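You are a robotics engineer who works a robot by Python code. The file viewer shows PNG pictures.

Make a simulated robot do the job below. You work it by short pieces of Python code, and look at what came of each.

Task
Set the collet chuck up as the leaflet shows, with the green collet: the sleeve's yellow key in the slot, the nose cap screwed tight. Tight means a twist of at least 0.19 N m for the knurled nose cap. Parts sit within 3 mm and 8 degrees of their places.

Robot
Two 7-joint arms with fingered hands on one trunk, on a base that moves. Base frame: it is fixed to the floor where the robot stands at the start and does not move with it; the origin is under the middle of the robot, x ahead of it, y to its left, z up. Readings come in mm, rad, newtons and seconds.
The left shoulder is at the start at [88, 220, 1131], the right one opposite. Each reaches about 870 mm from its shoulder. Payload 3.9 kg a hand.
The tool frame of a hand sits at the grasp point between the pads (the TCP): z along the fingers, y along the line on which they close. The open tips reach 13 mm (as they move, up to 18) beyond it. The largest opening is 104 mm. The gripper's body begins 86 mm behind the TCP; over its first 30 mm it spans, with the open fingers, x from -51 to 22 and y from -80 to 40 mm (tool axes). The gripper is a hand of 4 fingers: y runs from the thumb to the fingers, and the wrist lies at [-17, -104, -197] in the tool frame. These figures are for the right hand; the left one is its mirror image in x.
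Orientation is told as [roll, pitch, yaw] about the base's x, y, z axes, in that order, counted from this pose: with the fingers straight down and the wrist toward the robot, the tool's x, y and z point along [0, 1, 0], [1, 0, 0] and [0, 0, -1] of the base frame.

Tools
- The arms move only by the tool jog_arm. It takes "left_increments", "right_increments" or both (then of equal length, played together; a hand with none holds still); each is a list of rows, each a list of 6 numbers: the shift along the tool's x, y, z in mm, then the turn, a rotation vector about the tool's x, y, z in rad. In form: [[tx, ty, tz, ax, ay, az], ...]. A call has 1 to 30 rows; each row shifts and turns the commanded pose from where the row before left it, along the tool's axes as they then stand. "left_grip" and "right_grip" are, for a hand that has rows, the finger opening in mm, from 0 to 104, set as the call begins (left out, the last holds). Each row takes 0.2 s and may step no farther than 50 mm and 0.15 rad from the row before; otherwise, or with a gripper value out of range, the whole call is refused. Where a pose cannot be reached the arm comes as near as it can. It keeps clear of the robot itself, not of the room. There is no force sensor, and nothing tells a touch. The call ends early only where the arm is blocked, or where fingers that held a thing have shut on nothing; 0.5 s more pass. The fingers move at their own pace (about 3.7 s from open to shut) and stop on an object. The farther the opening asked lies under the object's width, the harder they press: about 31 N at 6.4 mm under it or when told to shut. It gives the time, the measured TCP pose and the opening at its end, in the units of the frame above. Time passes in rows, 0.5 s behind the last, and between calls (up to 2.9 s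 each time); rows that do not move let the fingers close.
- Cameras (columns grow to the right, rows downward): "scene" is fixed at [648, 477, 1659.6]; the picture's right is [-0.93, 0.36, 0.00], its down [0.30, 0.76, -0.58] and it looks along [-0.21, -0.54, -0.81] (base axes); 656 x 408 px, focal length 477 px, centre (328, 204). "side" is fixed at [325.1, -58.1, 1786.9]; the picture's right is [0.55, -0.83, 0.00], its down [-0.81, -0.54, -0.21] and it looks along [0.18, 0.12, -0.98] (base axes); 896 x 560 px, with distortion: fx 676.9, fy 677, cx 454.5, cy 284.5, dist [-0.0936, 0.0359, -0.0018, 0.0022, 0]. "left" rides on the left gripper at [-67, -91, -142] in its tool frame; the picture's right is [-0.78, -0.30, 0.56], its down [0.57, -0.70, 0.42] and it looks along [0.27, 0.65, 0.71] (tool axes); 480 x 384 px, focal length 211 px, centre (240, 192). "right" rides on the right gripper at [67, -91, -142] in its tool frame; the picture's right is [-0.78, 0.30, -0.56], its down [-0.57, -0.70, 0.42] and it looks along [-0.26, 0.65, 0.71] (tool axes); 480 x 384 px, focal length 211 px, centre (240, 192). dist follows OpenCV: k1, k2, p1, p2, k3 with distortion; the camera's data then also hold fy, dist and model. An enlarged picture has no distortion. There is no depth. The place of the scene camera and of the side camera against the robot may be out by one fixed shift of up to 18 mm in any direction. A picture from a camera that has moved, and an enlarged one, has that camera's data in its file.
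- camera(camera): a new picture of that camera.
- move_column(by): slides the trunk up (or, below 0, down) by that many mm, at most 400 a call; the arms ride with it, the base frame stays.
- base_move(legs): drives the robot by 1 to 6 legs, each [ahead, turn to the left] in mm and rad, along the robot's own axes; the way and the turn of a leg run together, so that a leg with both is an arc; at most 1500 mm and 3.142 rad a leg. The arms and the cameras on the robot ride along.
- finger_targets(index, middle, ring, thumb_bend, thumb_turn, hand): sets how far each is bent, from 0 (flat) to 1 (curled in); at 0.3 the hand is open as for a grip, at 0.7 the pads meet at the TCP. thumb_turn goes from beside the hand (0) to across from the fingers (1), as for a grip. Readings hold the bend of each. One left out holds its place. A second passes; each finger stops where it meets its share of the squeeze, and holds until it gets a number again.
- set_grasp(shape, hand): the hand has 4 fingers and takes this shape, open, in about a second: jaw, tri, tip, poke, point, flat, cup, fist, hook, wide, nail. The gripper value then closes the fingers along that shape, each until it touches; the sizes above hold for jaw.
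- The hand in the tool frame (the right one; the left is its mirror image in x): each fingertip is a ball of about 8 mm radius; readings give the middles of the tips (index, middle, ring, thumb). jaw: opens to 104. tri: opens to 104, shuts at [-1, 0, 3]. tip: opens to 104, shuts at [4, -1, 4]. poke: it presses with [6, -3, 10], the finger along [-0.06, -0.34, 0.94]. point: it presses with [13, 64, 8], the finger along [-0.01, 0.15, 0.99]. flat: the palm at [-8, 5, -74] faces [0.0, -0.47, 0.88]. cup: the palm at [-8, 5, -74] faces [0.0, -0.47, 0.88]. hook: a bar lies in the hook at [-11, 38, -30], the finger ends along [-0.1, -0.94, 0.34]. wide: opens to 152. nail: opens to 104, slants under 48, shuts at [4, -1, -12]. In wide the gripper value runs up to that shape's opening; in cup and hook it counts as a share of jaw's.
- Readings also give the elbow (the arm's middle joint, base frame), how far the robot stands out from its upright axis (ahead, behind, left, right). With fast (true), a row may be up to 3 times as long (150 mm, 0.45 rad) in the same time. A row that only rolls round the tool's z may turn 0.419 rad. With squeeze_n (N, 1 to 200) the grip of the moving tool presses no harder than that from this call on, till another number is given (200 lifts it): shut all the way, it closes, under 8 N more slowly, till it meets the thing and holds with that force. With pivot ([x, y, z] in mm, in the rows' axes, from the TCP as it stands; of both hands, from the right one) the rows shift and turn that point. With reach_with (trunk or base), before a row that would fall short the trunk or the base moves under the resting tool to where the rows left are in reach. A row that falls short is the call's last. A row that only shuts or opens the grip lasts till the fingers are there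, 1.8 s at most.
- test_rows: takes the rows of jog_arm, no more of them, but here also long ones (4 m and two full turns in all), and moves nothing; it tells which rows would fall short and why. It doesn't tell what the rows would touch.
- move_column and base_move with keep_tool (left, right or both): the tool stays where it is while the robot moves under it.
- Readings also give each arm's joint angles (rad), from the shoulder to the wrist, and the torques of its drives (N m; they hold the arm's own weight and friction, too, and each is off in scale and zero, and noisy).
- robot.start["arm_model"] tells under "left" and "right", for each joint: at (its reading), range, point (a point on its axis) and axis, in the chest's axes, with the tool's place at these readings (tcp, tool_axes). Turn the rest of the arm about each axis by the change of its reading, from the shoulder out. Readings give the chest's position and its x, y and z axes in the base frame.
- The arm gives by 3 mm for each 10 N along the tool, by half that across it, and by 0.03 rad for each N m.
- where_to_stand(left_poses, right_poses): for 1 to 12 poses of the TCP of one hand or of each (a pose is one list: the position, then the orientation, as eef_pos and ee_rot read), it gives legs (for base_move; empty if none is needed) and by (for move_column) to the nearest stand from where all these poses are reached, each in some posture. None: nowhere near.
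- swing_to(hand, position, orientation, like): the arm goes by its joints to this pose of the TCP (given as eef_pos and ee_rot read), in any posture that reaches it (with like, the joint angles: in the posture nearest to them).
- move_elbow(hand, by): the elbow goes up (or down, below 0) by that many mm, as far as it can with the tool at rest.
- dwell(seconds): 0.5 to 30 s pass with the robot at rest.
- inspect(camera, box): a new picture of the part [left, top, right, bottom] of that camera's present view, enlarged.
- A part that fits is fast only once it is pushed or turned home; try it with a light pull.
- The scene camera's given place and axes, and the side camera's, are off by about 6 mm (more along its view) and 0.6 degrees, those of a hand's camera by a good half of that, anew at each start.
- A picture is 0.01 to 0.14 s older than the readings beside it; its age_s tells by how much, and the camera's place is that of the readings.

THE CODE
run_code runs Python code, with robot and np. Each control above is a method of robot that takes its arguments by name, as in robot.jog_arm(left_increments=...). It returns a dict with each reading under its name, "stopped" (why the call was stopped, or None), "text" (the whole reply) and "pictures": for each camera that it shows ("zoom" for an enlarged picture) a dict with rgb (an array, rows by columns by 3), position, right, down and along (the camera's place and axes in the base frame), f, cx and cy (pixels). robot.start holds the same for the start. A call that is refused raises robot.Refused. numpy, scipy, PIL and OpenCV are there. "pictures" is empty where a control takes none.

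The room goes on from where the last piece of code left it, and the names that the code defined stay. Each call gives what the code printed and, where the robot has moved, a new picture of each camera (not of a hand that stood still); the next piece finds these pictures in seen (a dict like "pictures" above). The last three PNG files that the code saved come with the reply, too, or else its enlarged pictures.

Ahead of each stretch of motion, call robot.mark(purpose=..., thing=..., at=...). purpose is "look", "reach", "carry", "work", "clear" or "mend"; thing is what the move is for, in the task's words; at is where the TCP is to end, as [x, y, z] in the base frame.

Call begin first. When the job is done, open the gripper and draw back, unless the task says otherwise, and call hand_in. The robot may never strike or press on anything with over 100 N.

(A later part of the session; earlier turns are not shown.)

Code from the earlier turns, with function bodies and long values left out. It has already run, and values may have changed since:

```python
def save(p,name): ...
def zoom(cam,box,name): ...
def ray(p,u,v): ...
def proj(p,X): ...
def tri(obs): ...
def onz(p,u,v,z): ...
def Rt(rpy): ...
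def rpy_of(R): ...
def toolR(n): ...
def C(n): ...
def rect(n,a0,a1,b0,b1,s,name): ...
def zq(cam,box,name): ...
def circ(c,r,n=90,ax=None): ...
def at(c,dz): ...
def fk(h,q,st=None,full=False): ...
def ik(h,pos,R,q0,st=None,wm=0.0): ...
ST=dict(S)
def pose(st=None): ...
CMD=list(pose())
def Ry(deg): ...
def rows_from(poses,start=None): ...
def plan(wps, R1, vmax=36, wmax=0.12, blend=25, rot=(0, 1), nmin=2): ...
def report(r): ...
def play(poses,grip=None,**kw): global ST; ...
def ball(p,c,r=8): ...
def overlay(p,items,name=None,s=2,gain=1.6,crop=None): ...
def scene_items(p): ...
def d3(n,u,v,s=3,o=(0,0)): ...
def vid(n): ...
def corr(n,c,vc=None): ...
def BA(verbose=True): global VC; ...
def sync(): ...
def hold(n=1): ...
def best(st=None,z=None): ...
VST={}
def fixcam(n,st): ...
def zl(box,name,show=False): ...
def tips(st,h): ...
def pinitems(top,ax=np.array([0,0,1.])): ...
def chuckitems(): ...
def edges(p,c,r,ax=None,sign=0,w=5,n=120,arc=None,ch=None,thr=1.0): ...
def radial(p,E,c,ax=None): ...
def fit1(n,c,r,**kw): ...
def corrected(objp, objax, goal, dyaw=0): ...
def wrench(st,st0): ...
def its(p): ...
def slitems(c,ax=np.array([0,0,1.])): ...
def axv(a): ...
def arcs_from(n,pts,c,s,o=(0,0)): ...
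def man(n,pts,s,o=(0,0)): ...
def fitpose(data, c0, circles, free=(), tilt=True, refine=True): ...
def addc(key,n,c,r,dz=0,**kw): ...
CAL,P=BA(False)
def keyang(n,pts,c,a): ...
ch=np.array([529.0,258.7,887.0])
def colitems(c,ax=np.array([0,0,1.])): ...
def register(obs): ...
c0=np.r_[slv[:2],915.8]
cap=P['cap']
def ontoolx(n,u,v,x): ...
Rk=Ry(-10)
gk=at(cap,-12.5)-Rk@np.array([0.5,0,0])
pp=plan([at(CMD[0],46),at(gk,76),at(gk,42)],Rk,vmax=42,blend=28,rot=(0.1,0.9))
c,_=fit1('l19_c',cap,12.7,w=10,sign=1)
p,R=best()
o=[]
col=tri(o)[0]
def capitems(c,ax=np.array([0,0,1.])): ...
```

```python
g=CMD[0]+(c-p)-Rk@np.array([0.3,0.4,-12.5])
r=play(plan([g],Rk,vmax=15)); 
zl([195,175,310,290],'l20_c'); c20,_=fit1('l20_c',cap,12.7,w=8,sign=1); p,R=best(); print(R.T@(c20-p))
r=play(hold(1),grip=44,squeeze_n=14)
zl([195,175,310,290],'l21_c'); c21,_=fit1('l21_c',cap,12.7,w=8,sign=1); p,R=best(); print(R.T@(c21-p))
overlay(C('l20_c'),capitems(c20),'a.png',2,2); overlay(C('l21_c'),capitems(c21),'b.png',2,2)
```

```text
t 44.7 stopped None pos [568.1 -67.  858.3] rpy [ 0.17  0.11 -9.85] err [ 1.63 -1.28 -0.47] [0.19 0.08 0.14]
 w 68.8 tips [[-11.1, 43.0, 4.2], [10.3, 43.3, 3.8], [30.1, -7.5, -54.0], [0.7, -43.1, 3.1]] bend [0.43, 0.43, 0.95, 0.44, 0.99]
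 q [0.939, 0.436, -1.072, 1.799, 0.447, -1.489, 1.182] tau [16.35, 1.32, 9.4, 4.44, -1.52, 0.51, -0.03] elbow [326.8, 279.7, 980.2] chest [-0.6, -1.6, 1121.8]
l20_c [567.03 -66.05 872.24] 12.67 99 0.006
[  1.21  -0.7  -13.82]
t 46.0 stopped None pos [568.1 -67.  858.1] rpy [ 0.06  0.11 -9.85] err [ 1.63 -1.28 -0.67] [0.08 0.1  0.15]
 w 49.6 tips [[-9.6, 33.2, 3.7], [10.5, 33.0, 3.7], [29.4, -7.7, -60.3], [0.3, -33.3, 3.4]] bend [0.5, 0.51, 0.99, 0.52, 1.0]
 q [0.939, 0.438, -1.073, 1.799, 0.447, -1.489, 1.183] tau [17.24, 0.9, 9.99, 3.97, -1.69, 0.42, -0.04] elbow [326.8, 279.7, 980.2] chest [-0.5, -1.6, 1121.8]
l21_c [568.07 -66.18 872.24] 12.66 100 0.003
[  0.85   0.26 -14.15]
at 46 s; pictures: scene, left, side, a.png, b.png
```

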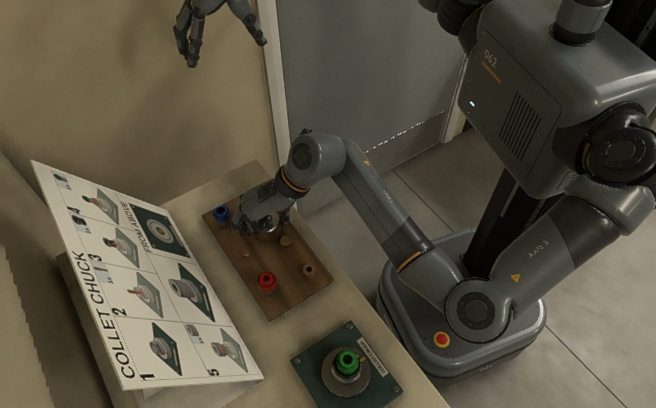

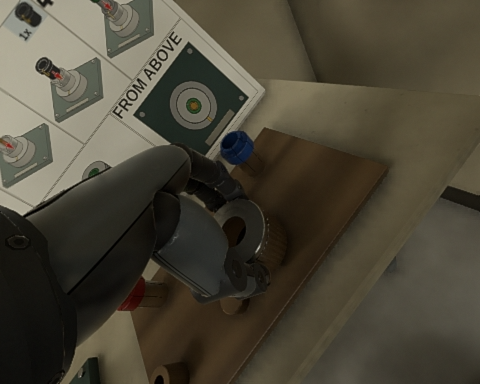

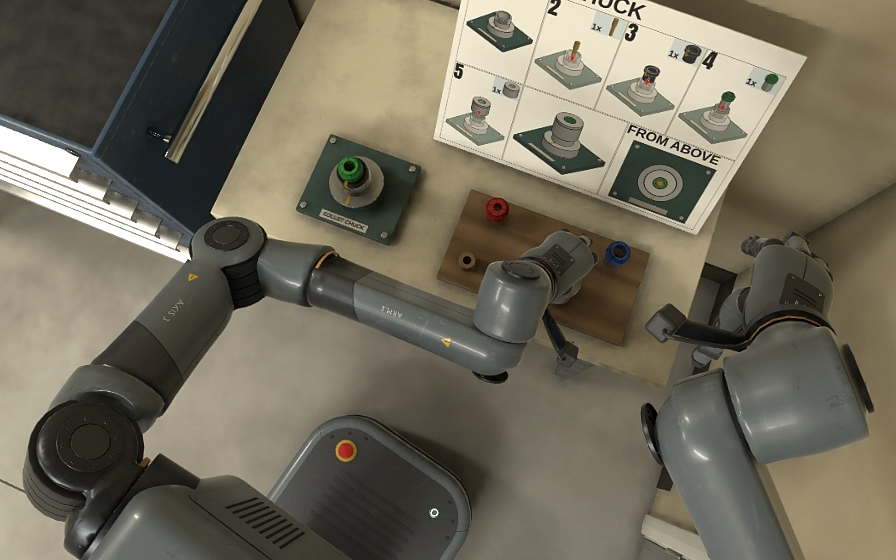

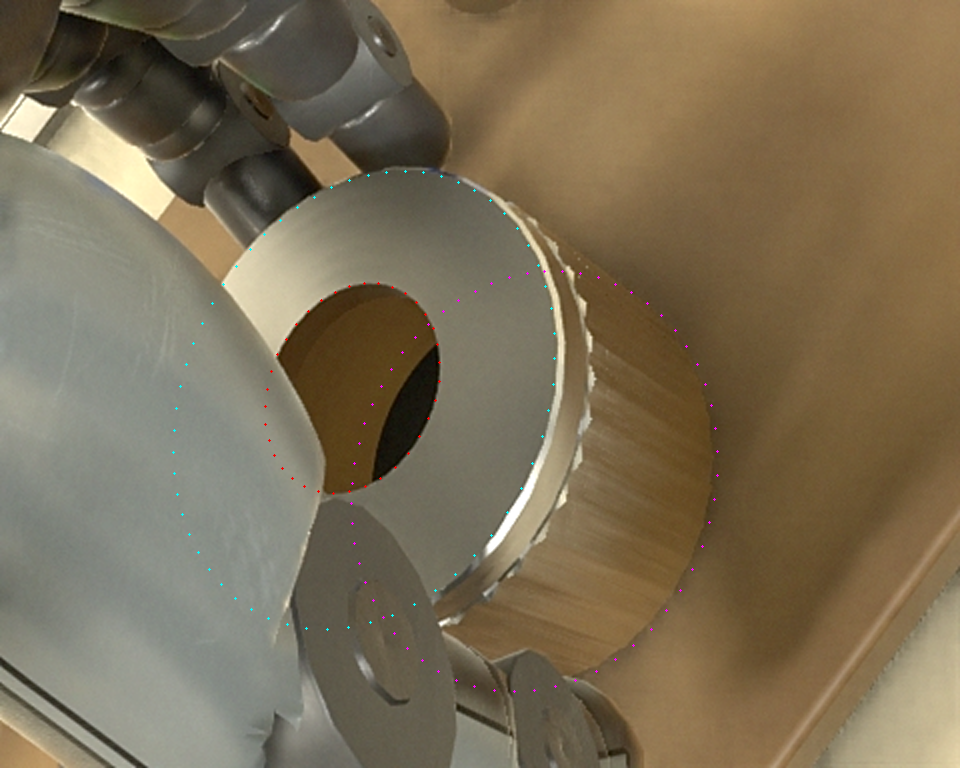

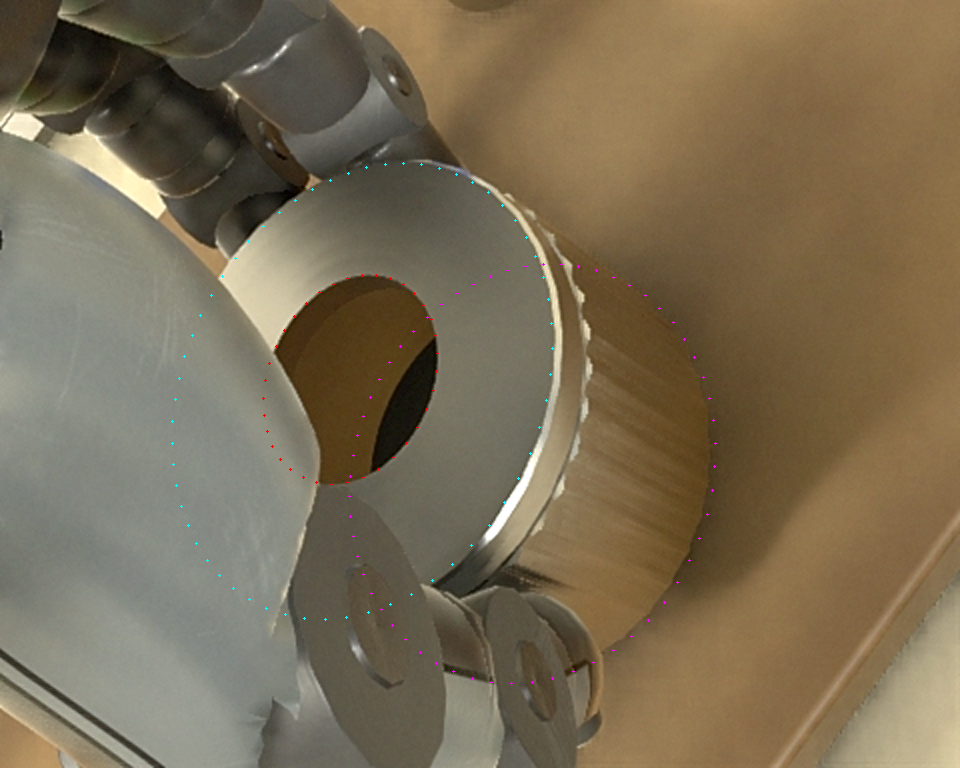

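```python
Y0=52; Rp=Ry(Y0); tgt=np.r_[ch[:2],949.5]-Rp@np.array([0.85,0.26,0])
pp=plan([at(CMD[0],102),at(tgt,14),tgt],Rp,vmax=36,blend=40,rot=(0.12,0.92))
robot.mark(purpose='carry',thing='nose cap',at=[529,259,908])
r=play(pp)
zl([195,175,310,290],'l22_c'); zl([225,170,400,370],'l22_b'); zq('side',[285,115,425,215],'s22_b'); zq('scene',[300,320,400,400],'c22_b')
p,R=best(); c0=p+R@np.array([0.85,0.26,-14.1])
overlay(C('l22_b'),chuckitems(),'a.png',3,1.8); overlay(C('l22_c'),capitems(c0),'b.png',3,2); overlay(C('c22_b'),capitems(c0),'c.png',2,2.2)
```

```text
t 49.9 stopped None pos [529.8 258.6 948.6] rpy [-0.06 -0.06 52.31] err [ 0.29  0.63 -0.9 ] [ 0.01 -0.08  0.31]
 w 49.1 tips [[-9.6, 33.2, 3.7], [12.0, 33.0, 3.9], [29.0, -4.1, -64.4], [0.3, -33.3, 3.4]] bend [0.5, 0.5, 1.0, 0.52, 1.0]
 q [1.045, 1.34, -1.037, 2.279, 0.962, -1.819, 2.019] tau [14.77, 5.63, 10.78, 0.34, -2.14, -0.26, 0.07] elbow [242.3, 465.7, 1136.1] chest [0.9, 0.5, 1122.3]
at 50 s; pictures: scene, left, side, a.png, b.png, c.png
```

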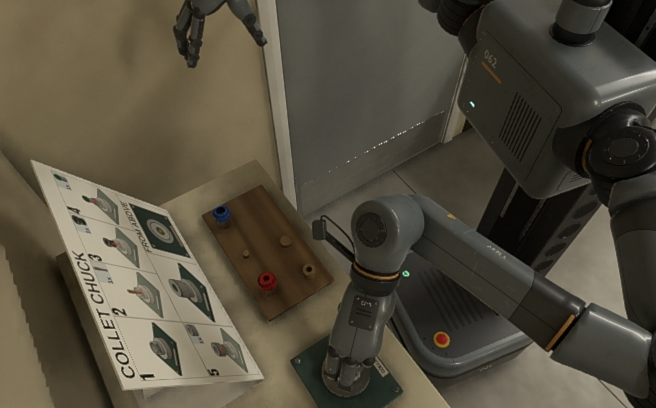

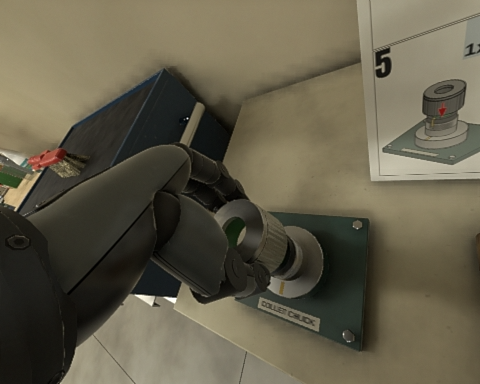

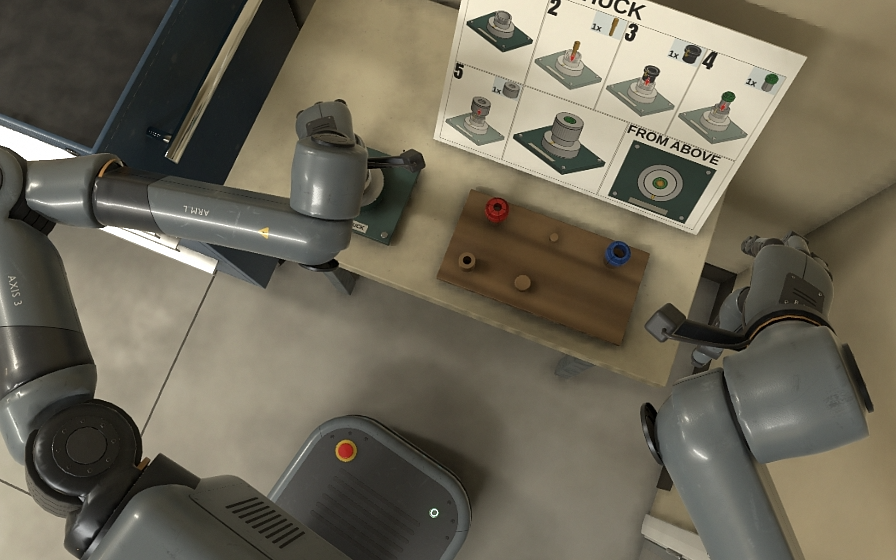

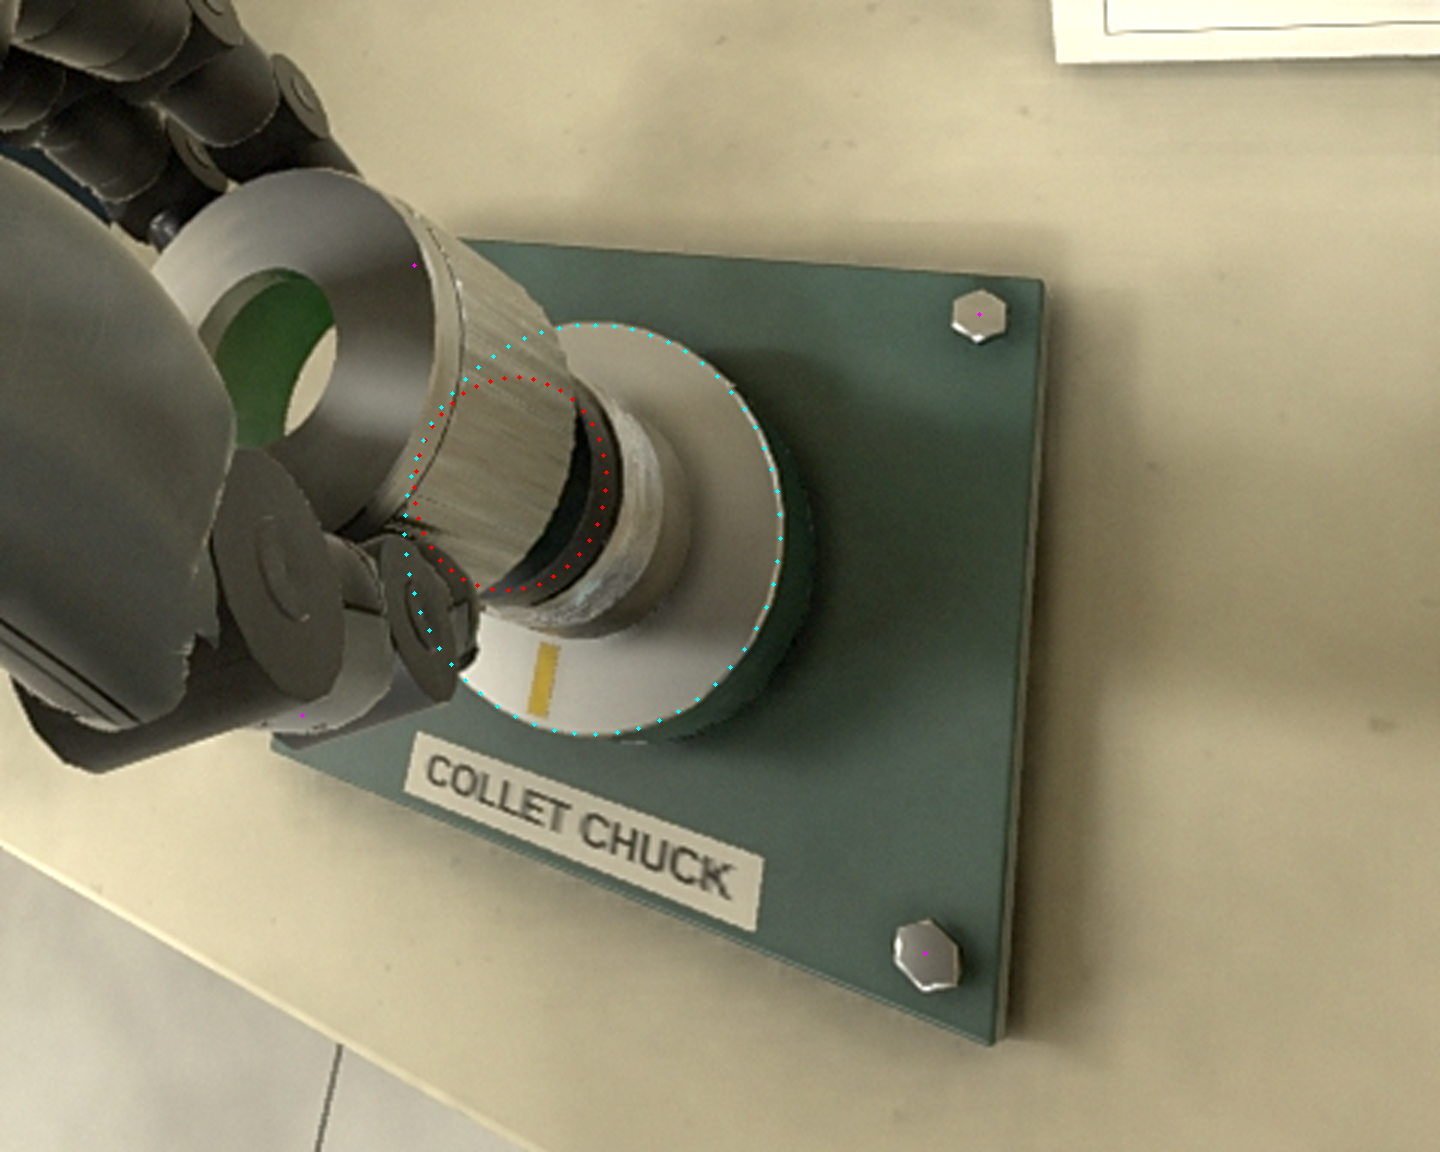

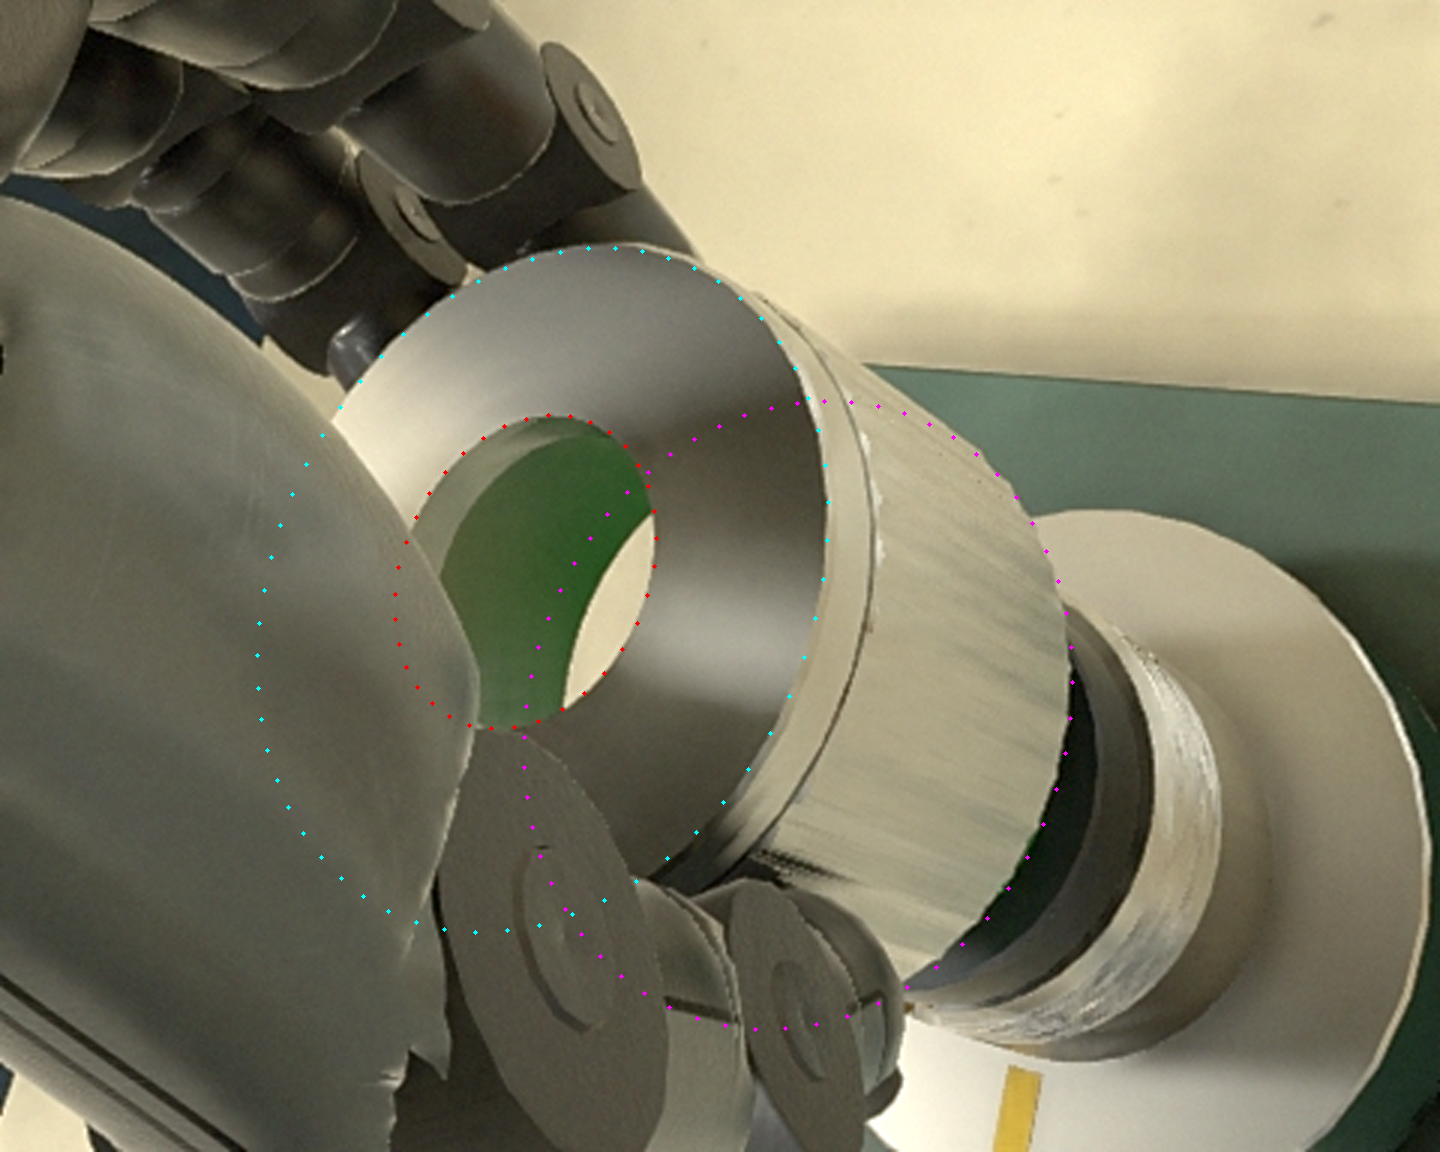

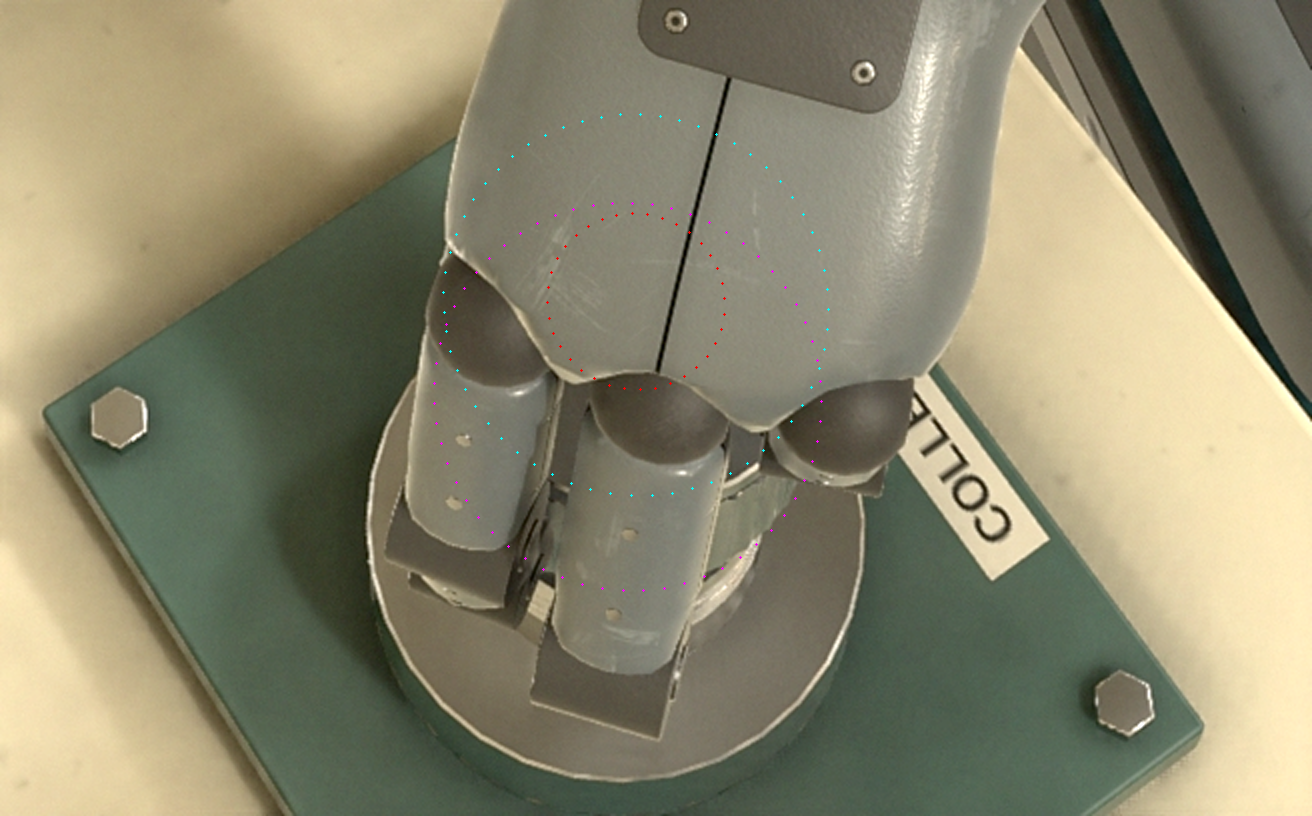

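```python
register([d3('l22_b',978,314)+('bolt_fr',),d3('l22_b',926,954)+('bolt_nr',)])
c22,_=fit1('l22_c',c0,12.7,w=4,arc=[(0,360)]); print(c0,c22)
free22=ST
pg,Rg=corrected(c22,[0,0,1],np.r_[528.9,258.75,924.5]); print(pg)
pp=plan([at(pg,28),pg],Rg,vmax=7,blend=5)
r=play(pp); print(wrench(r,free22))
zl([195,175,310,290],'l23_c'); p,R=best(); c0=p+R@np.array([0.85,0.26,-14.1]); print(c0)
overlay(C('l23_c'),capitems(c0)+chuckitems()[1:2],'b.png',3,2)
```

```text
l22 [0.05 0.07 0.02] [ 0.    0.   -0.01] [ 0.29  0.   -0.26 -0.03]
l22_c [529.19 259.42 963.35] 12.65 88 0.065
[529.26 259.26 963.35] [529.19 259.42 963.35]
[529.22 257.31 910.65]
t 51.9 stopped None pos [528.3 257.4 911.2] rpy [-0.06 -0.06 52.31] err [-0.92  0.09  0.55] [ 0.01 -0.08  0.31]
 w 49.1 tips [[-9.6, 33.2, 3.7], [12.0, 33.0, 3.9], [29.0, -4.1, -64.4], [0.3, -33.3, 3.4]] bend [0.5, 0.5, 1.0, 0.52, 1.0]
 q [0.983, 1.312, -1.093, 2.269, 0.866, -1.773, 2.053] tau [15.62, 5.83, 11.18, 0.59, -2.04, -0.17, -0.03] elbow [241.4, 467.0, 1116.2] chest [0.8, 0.5, 1122.2]
[-0.49  0.36  2.   -0.33  0.24 -0.14]
[527.9  258.11 925.32]
at 52 s; pictures: scene, left, side, b.png
```

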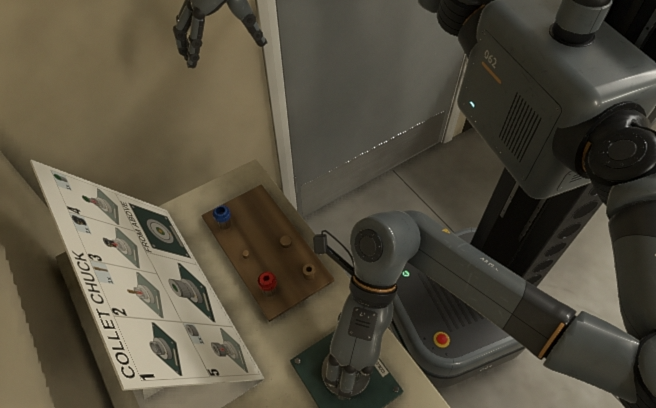

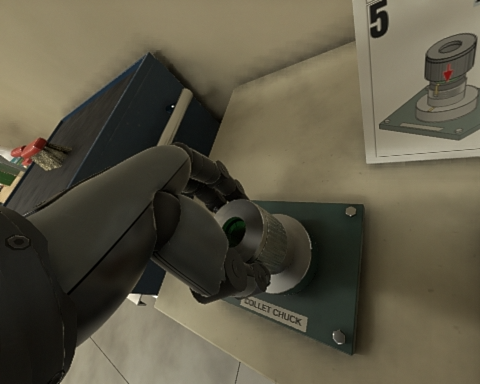

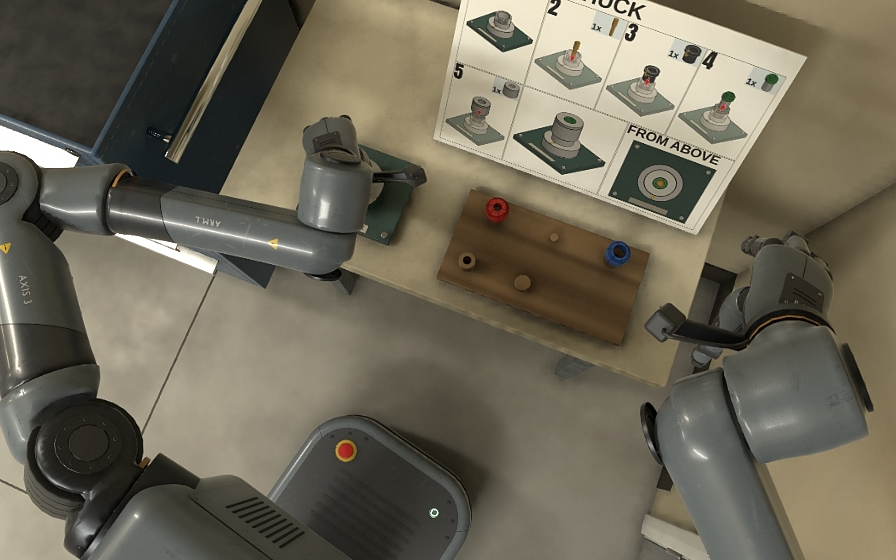

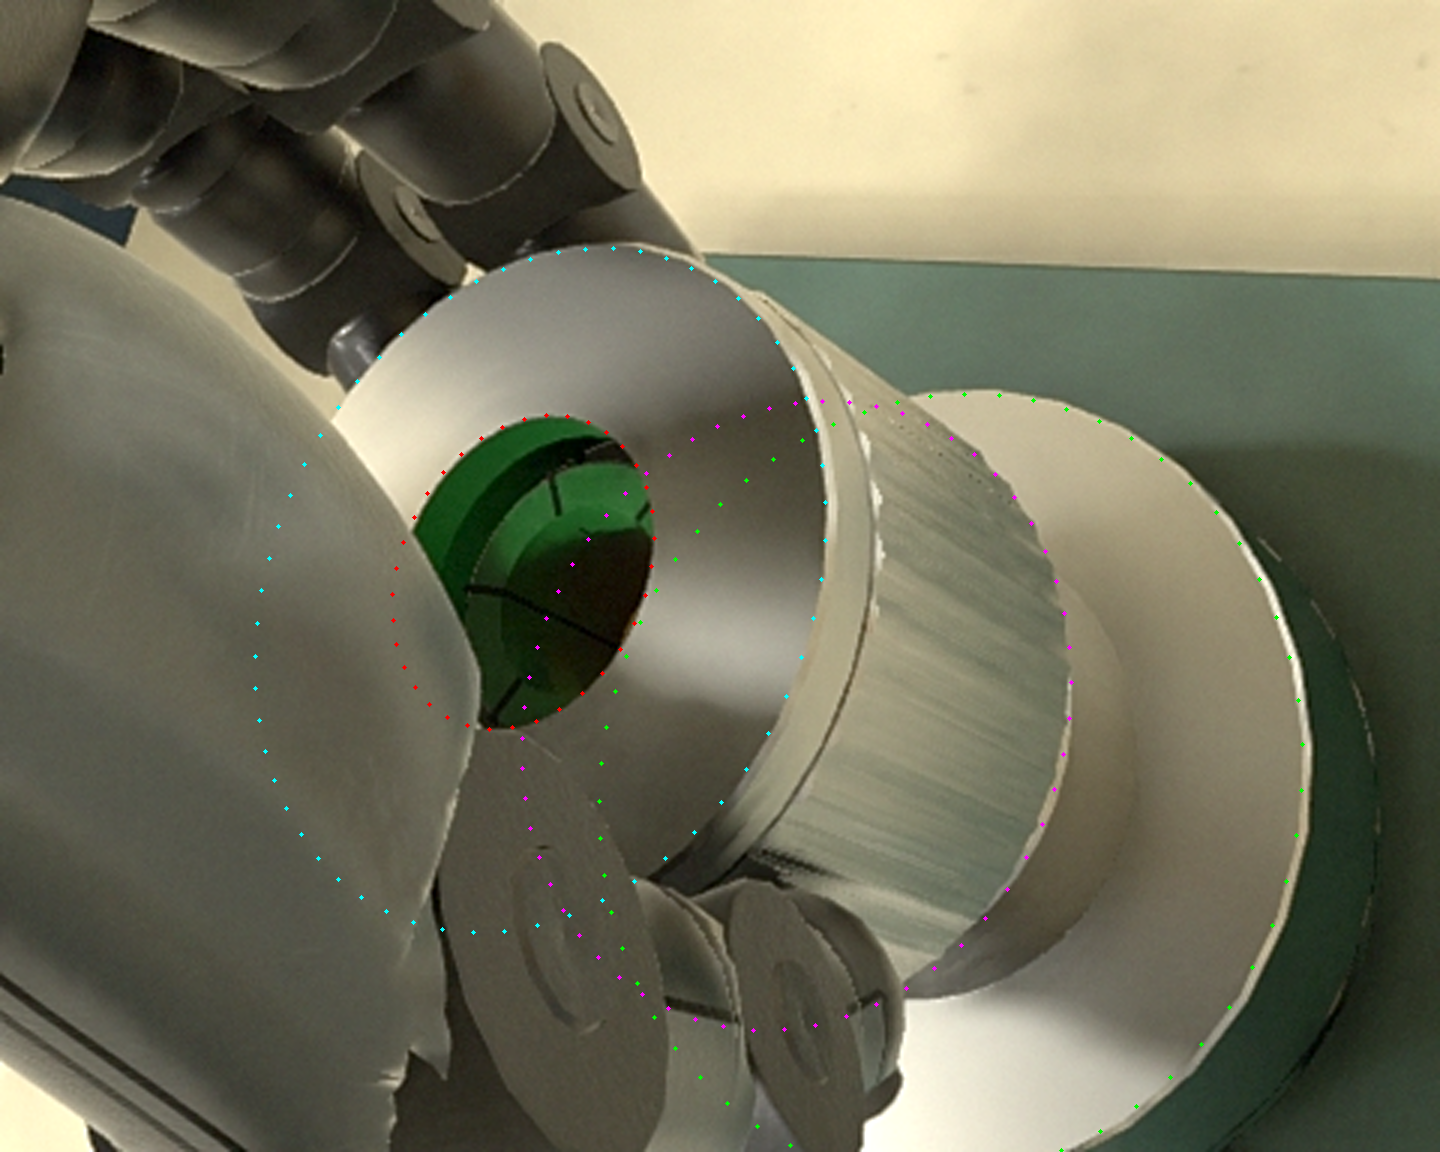

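```python
free23=ST
r=play(plan([CMD[0]+[0.7,0.5,-6.8]],CMD[1],vmax=3)); print(wrench(r,free23))
zl([195,175,310,290],'l24_c'); p,R=best(); c0=p+R@np.array([0.85,0.26,-14.1]); print(c0)
overlay(C('l24_c'),capitems(c0)+chuckitems()[1:2],'b.png',3,2)
```

```text
t 53.0 stopped None pos [530.3 256.8 907.1] rpy [-0.17 -0.17 52.31] err [ 0.38 -1.01  3.25] [ 0.03 -0.24  0.31]
 w 48.9 tips [[-9.6, 33.2, 3.7], [12.0, 33.0, 3.9], [29.0, -4.1, -64.4], [0.5, -33.9, 3.2]] bend [0.51, 0.51, 1.0, 0.52, 1.0]
 q [0.976, 1.306, -1.098, 2.26, 0.852, -1.766, 2.053] tau [12.34, 6.65, 9.04, -0.05, -1.44, 0.0, -0.03] elbow [240.1, 467.4, 1112.2] chest [-0.3, -0.7, 1120.9]
[-2.36  5.32 -6.26 -0.85 -0.79 -0.61]
[529.52 257.58 920.95]
at 53 s; pictures: scene, left, side, b.png
```

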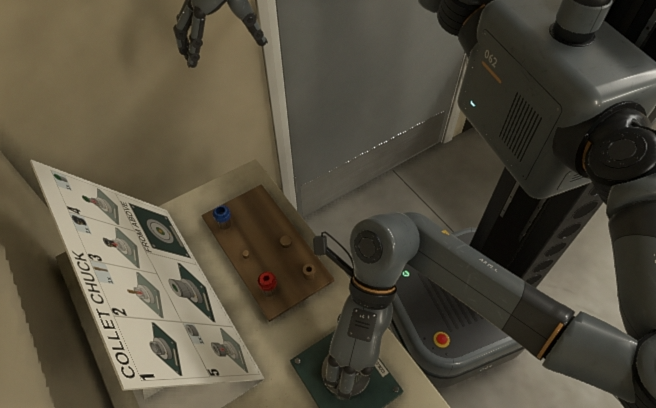

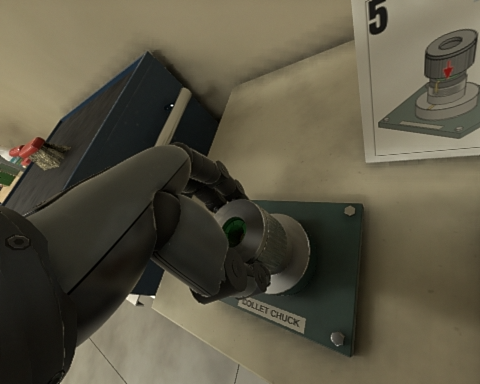

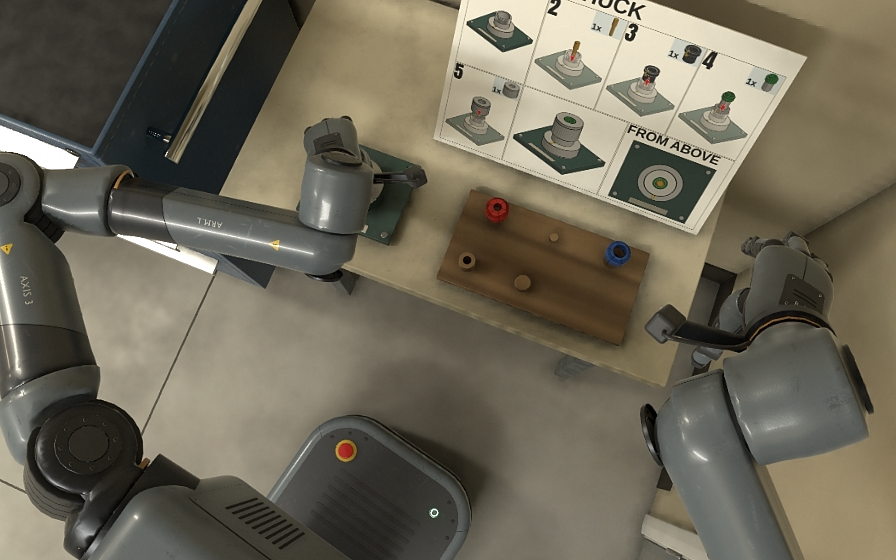

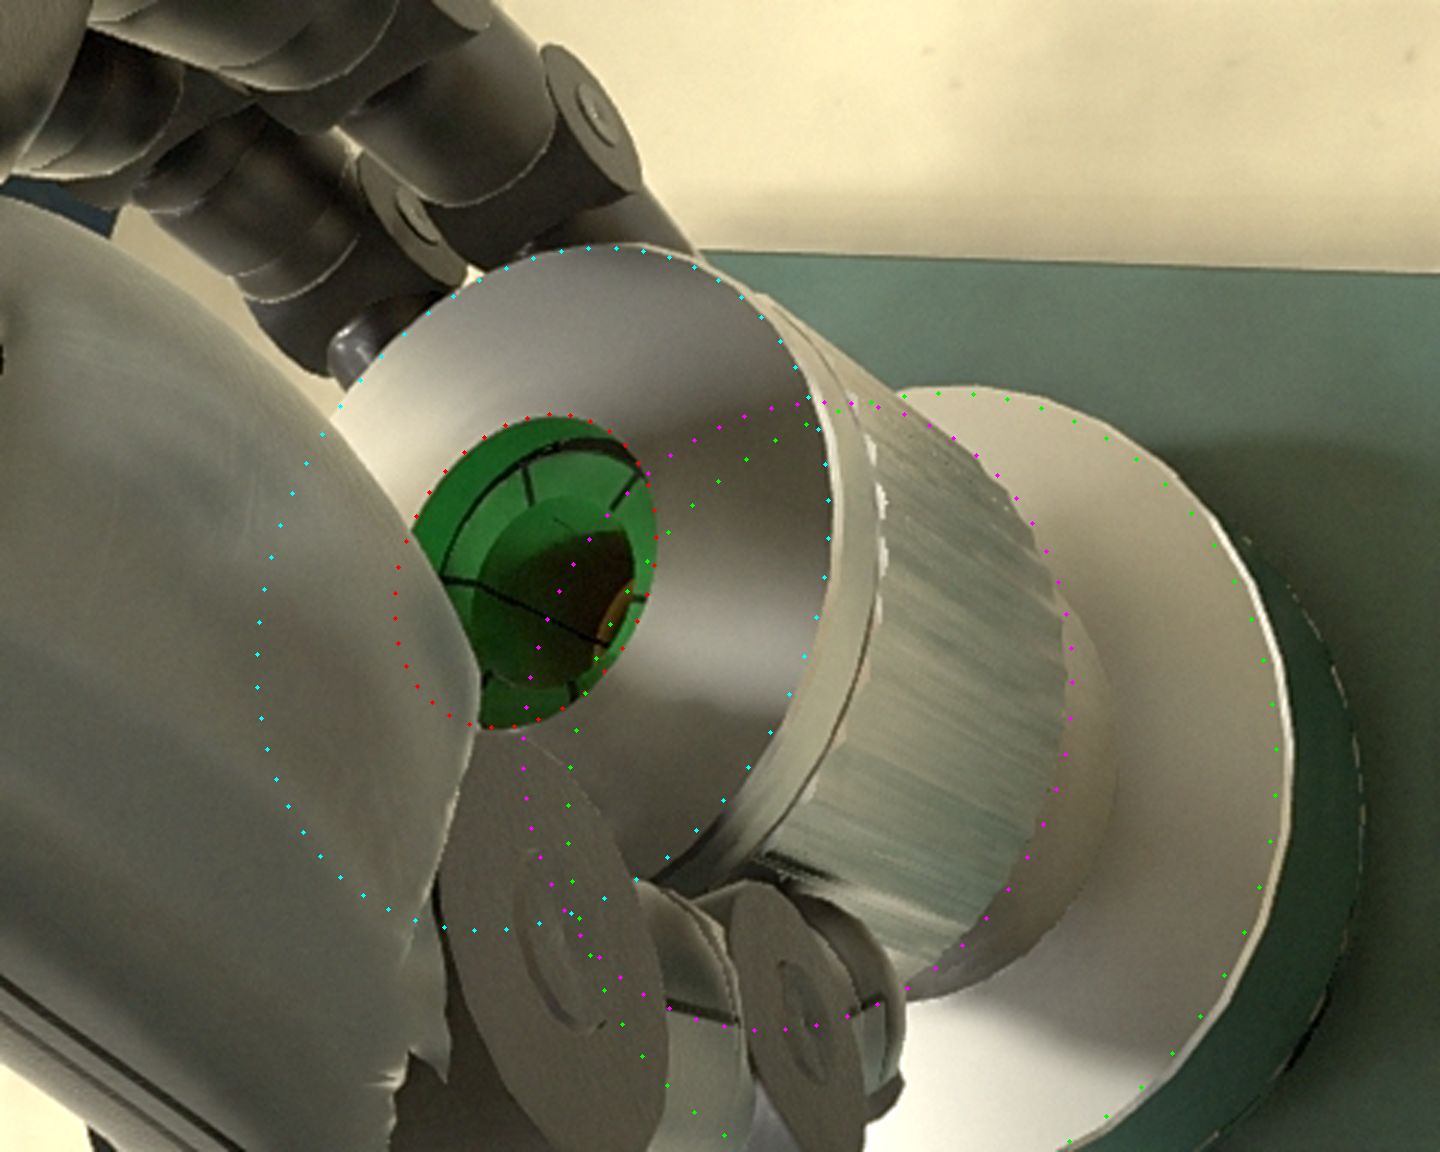

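```python
zl([215,208,260,255],'l24_d'); zl([290,190,400,360],'l24_b')
overlay(C('l24_d'),[circ(c0,12.7,60),circ(at(c0,-5),12.7,60),circ(col,8,40),circ(col,11.6,40)],'a.png',3,2.6); overlay(C('l24_b'),chuckitems(),'b.png',3,1.8)
```

```text
at 53 s; pictures: a.png, b.png
```

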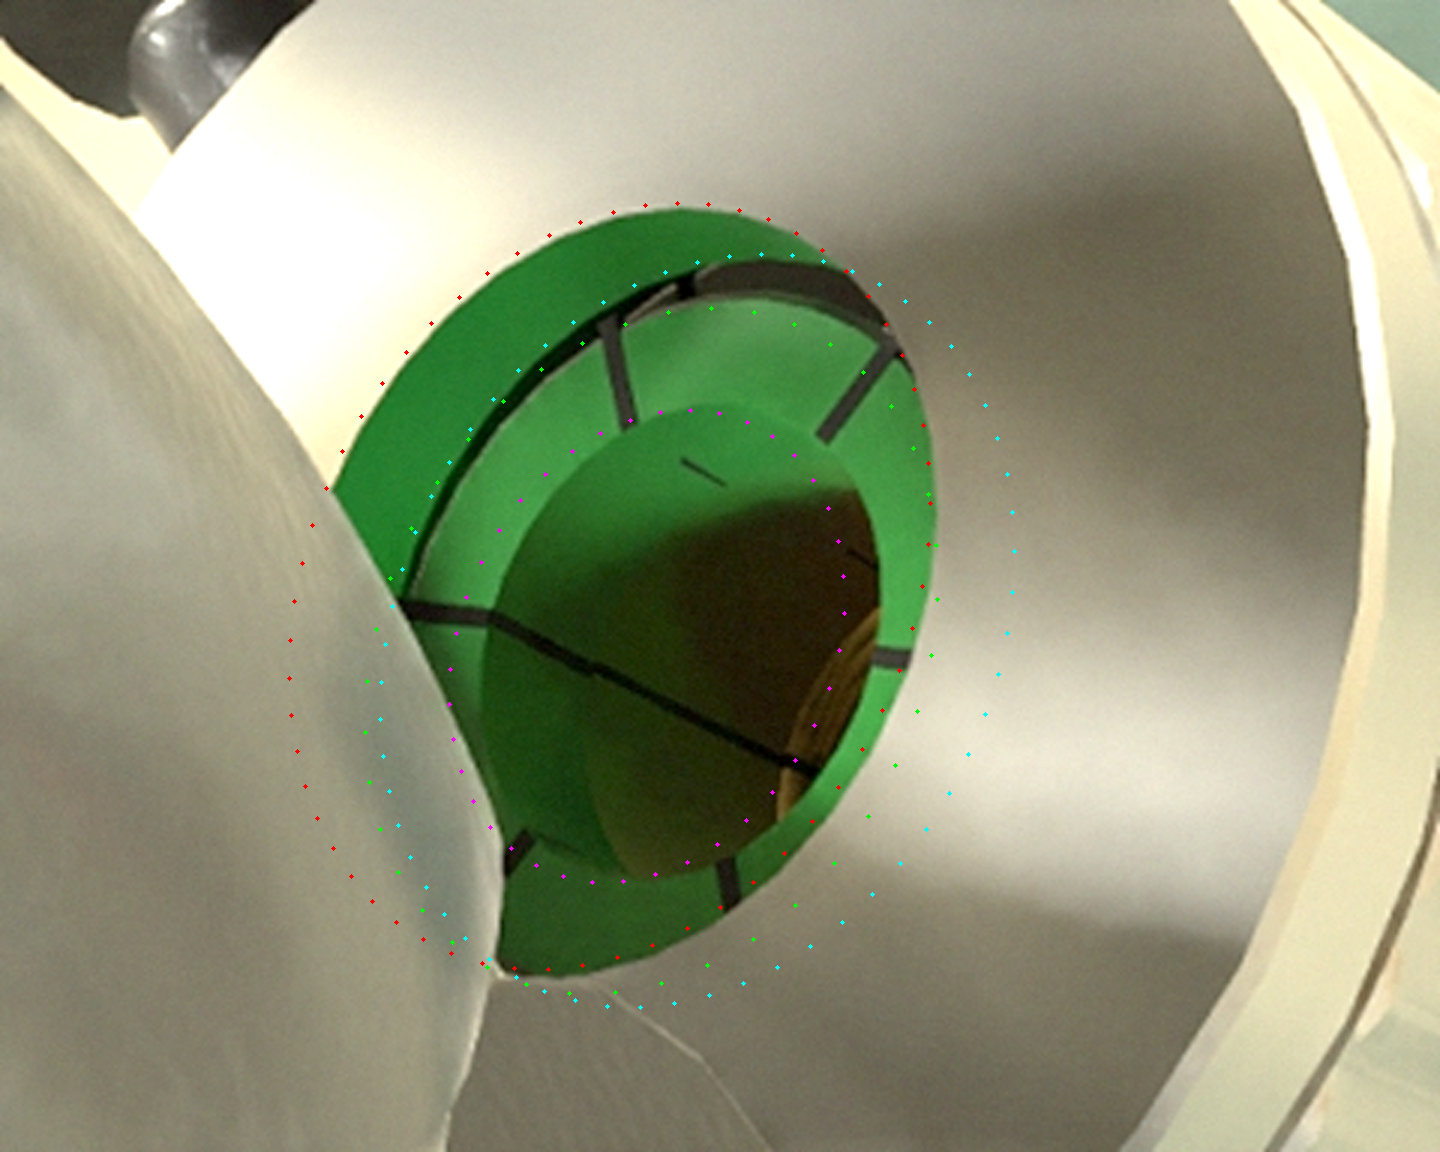

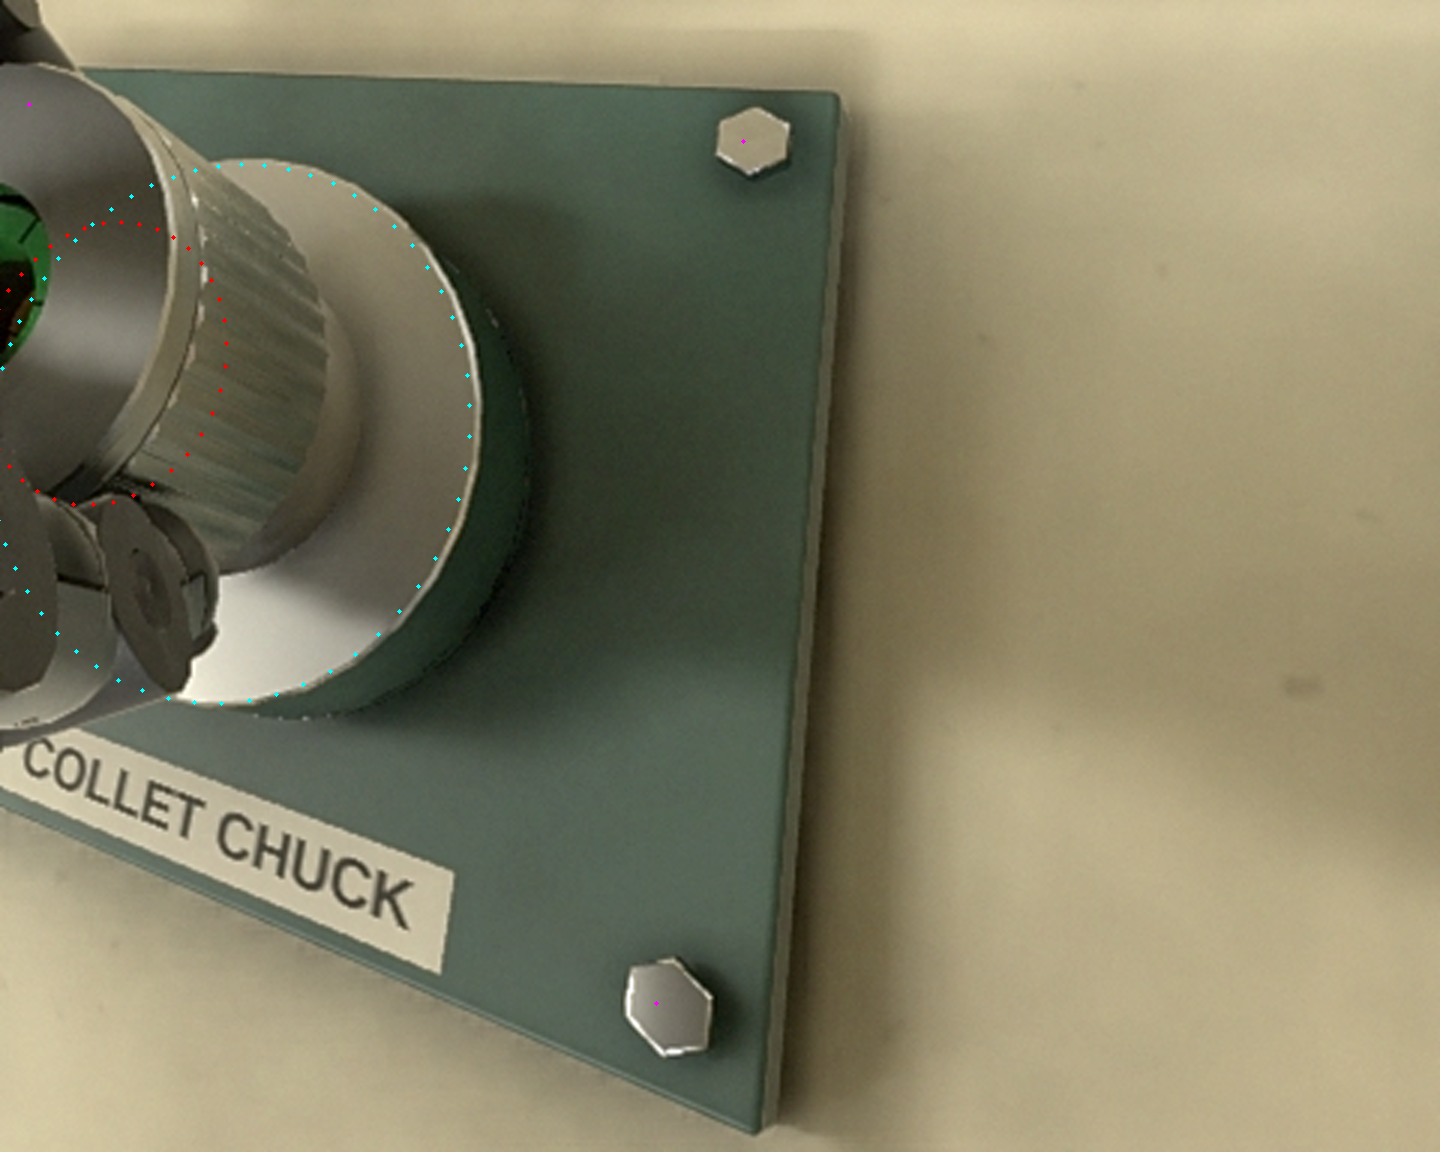

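```python
register([d3('l24_b',752,140)+('bolt_fr',),d3('l24_b',668,1006)+('bolt_nr',)])
CP={'A':[12.7,0],'L':[12.7,5],'T':[27.8,0],'B':[28.8,41]}
d=[('l23_c','A',man('',[(415,528),(480,440),(552,416),(620,445),(654,530),(620,650),(520,726)],3)),('l23_c','L',man('',[(445,570),(500,480),(580,438)],3)),('l23_c','T',man('',[(826,520),(815,420),(770,330),(805,650),(770,740)],3)),('l23_c','B',man('',[(1070,680),(1045,552),(1055,790),(1000,895),(940,962)],3))]
p23,R23=VST['l23'][1:]; _,_,CP=fitpose(d,p23+R23@np.array([0.85,0.26,-14.1]),CP,free=[('L',1),('T',0),('B',0)],tilt=False)
d=[('l24_d','A',man('',[(335,490),(480,280),(685,208),(830,262),(937,510),(850,780),(560,977)],3)),('l24_d','L',man('',[(405,580),(500,400),(640,295),(770,259)],3)),('l24_c','T',man('',[(831,520),(820,420),(775,330),(810,650),(775,740)],3)),('l24_c','B',man('',[(1067,680),(1043,552),(1052,790),(997,895),(938,962)],3))]
c24,a24,_=fitpose(d,c0,CP)
k,_,_=fitpose([('l24_d','A',man('',[(705,403),(600,440),(520,545),(482,690),(880,590),(860,490),(820,770),(660,876)],3))],col,{'A':[8,0]},tilt=False)
fit1('l24_d',onz(C('l24_d'),*proj(C('l24_d'),k),915.8),8,w=3)
print(onz(C('l24_d'),*proj(C('l24_d'),c24),921))
```

```text
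l24 [-0.34  1.07  0.03] [ 0.02  0.01 -0.02] [ 0.03  0.19 -0.35 -0.13]
c [527.97 259.33 923.73] tilt deg [-0.  0.] {'A': [12.7, 0.0], 'L': [12.7, 5.11], 'T': [27.75, 0.0], 'B': [29.41, 41.0]}
[('l23_c', 'A', 80, -0.02), ('l23_c', 'L', 27, 0.01), ('l23_c', 'T', 22, 0.01), ('l23_c', 'B', 25, 0.02)]
c [529.26 260.21 918.75] tilt deg [ 0.12 -1.23] {'A': [12.7, 0.0], 'L': [12.7, 5.11], 'T': [27.75, 0.0], 'B': [29.41, 41.0]}
[('l24_d', 'A', 78, 0.03), ('l24_d', 'L', 27, -0.04), ('l24_c', 'T', 22, -0.01), ('l24_c', 'B', 24, -0.02)]
c [528.5  258.16 916.65] tilt deg [ 0. -0.] {'A': [8, 0]}
[('l24_d', 'A', 87, 0.0)]
l24_d [528.52 258.86 915.8 ] 8.04 103 0.025
[529.23 258.29 921.  ]
at 53 s; pictures: none, as the robot has not moved
```

```python
AX=np.array([528.8,258.7]); OFF=np.array([0.85,0.26,0])
def twist(y0,y1,z1,step=8.3,off=OFF):
    n=int(np.ceil(abs(y1-y0)/step))+1; v=np.ones(n); v[0]=v[-1]=.5; u=np.cumsum(v)/v.sum()
    e0=CMD[0][:2]+(Ry(y0)@off)[:2]-AX; z0=CMD[0][2]; out=[]
    for i,x in enumerate(u):
        R=Ry(y0+(y1-y0)*x); out.append((np.r_[AX+e0*max(0,1-(i+1)/3)-(R@off)[:2],z0+(z1-z0)*x],R))
    return out
pp=twist(52,-158,CMD[0][2]-1.4)
t=robot.test_rows(left_increments=rows_from(pp))['text']; print(len(pp),t)
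if t.startswith('every row'):
    robot.mark(purpose='work',thing='nose cap',at=[529,259,904])
    r=play(pp)
    zl([195,175,310,290],'l25_c'); zq('side',[300,135,400,205],'s25_b'); zq('scene',[300,330,390,400],'c25_b')
    p,R=best(); c0=p+R@np.array([0.85,0.26,-14.1]); print(c0)
    overlay(C('l25_c'),capitems(c0)+chuckitems()[1:2],'b.png',3,2); overlay(C('s25_b'),capitems(c0),'c.png',2,2)
```

```text
27 every row is in reach
left fingertips at the last pose, as now bent (base frame): [[494.0, 256.0, 898.0], [502.0, 237.0, 898.0], [543.0, 233.0, 966.0], [560.0, 272.0, 899.0]]
t 58.7 stopped None pos [529.8 258.6 905.5] rpy [   0.63    0.06 -157.96] err [ 1.08 -0.99  3.05] [-0.56 -0.29  0.04]
 w 48.9 tips [[-9.9, 32.1, 3.5], [11.2, 31.9, 3.7], [29.0, -4.1, -64.4], [0.5, -33.9, 3.2]] bend [0.51, 0.51, 1.0, 0.52, 1.0]
 q [1.22, 1.079, -1.086, 1.452, 2.112, -1.916, -2.039] tau [15.38, 5.09, 7.54, 0.55, -0.27, -0.18, -0.08] elbow [309.7, 415.8, 1127.7] chest [0.0, -0.8, 1120.6]
[529.53 257.83 919.21]
at 59 s; pictures: scene, left, side, b.png, c.png
```

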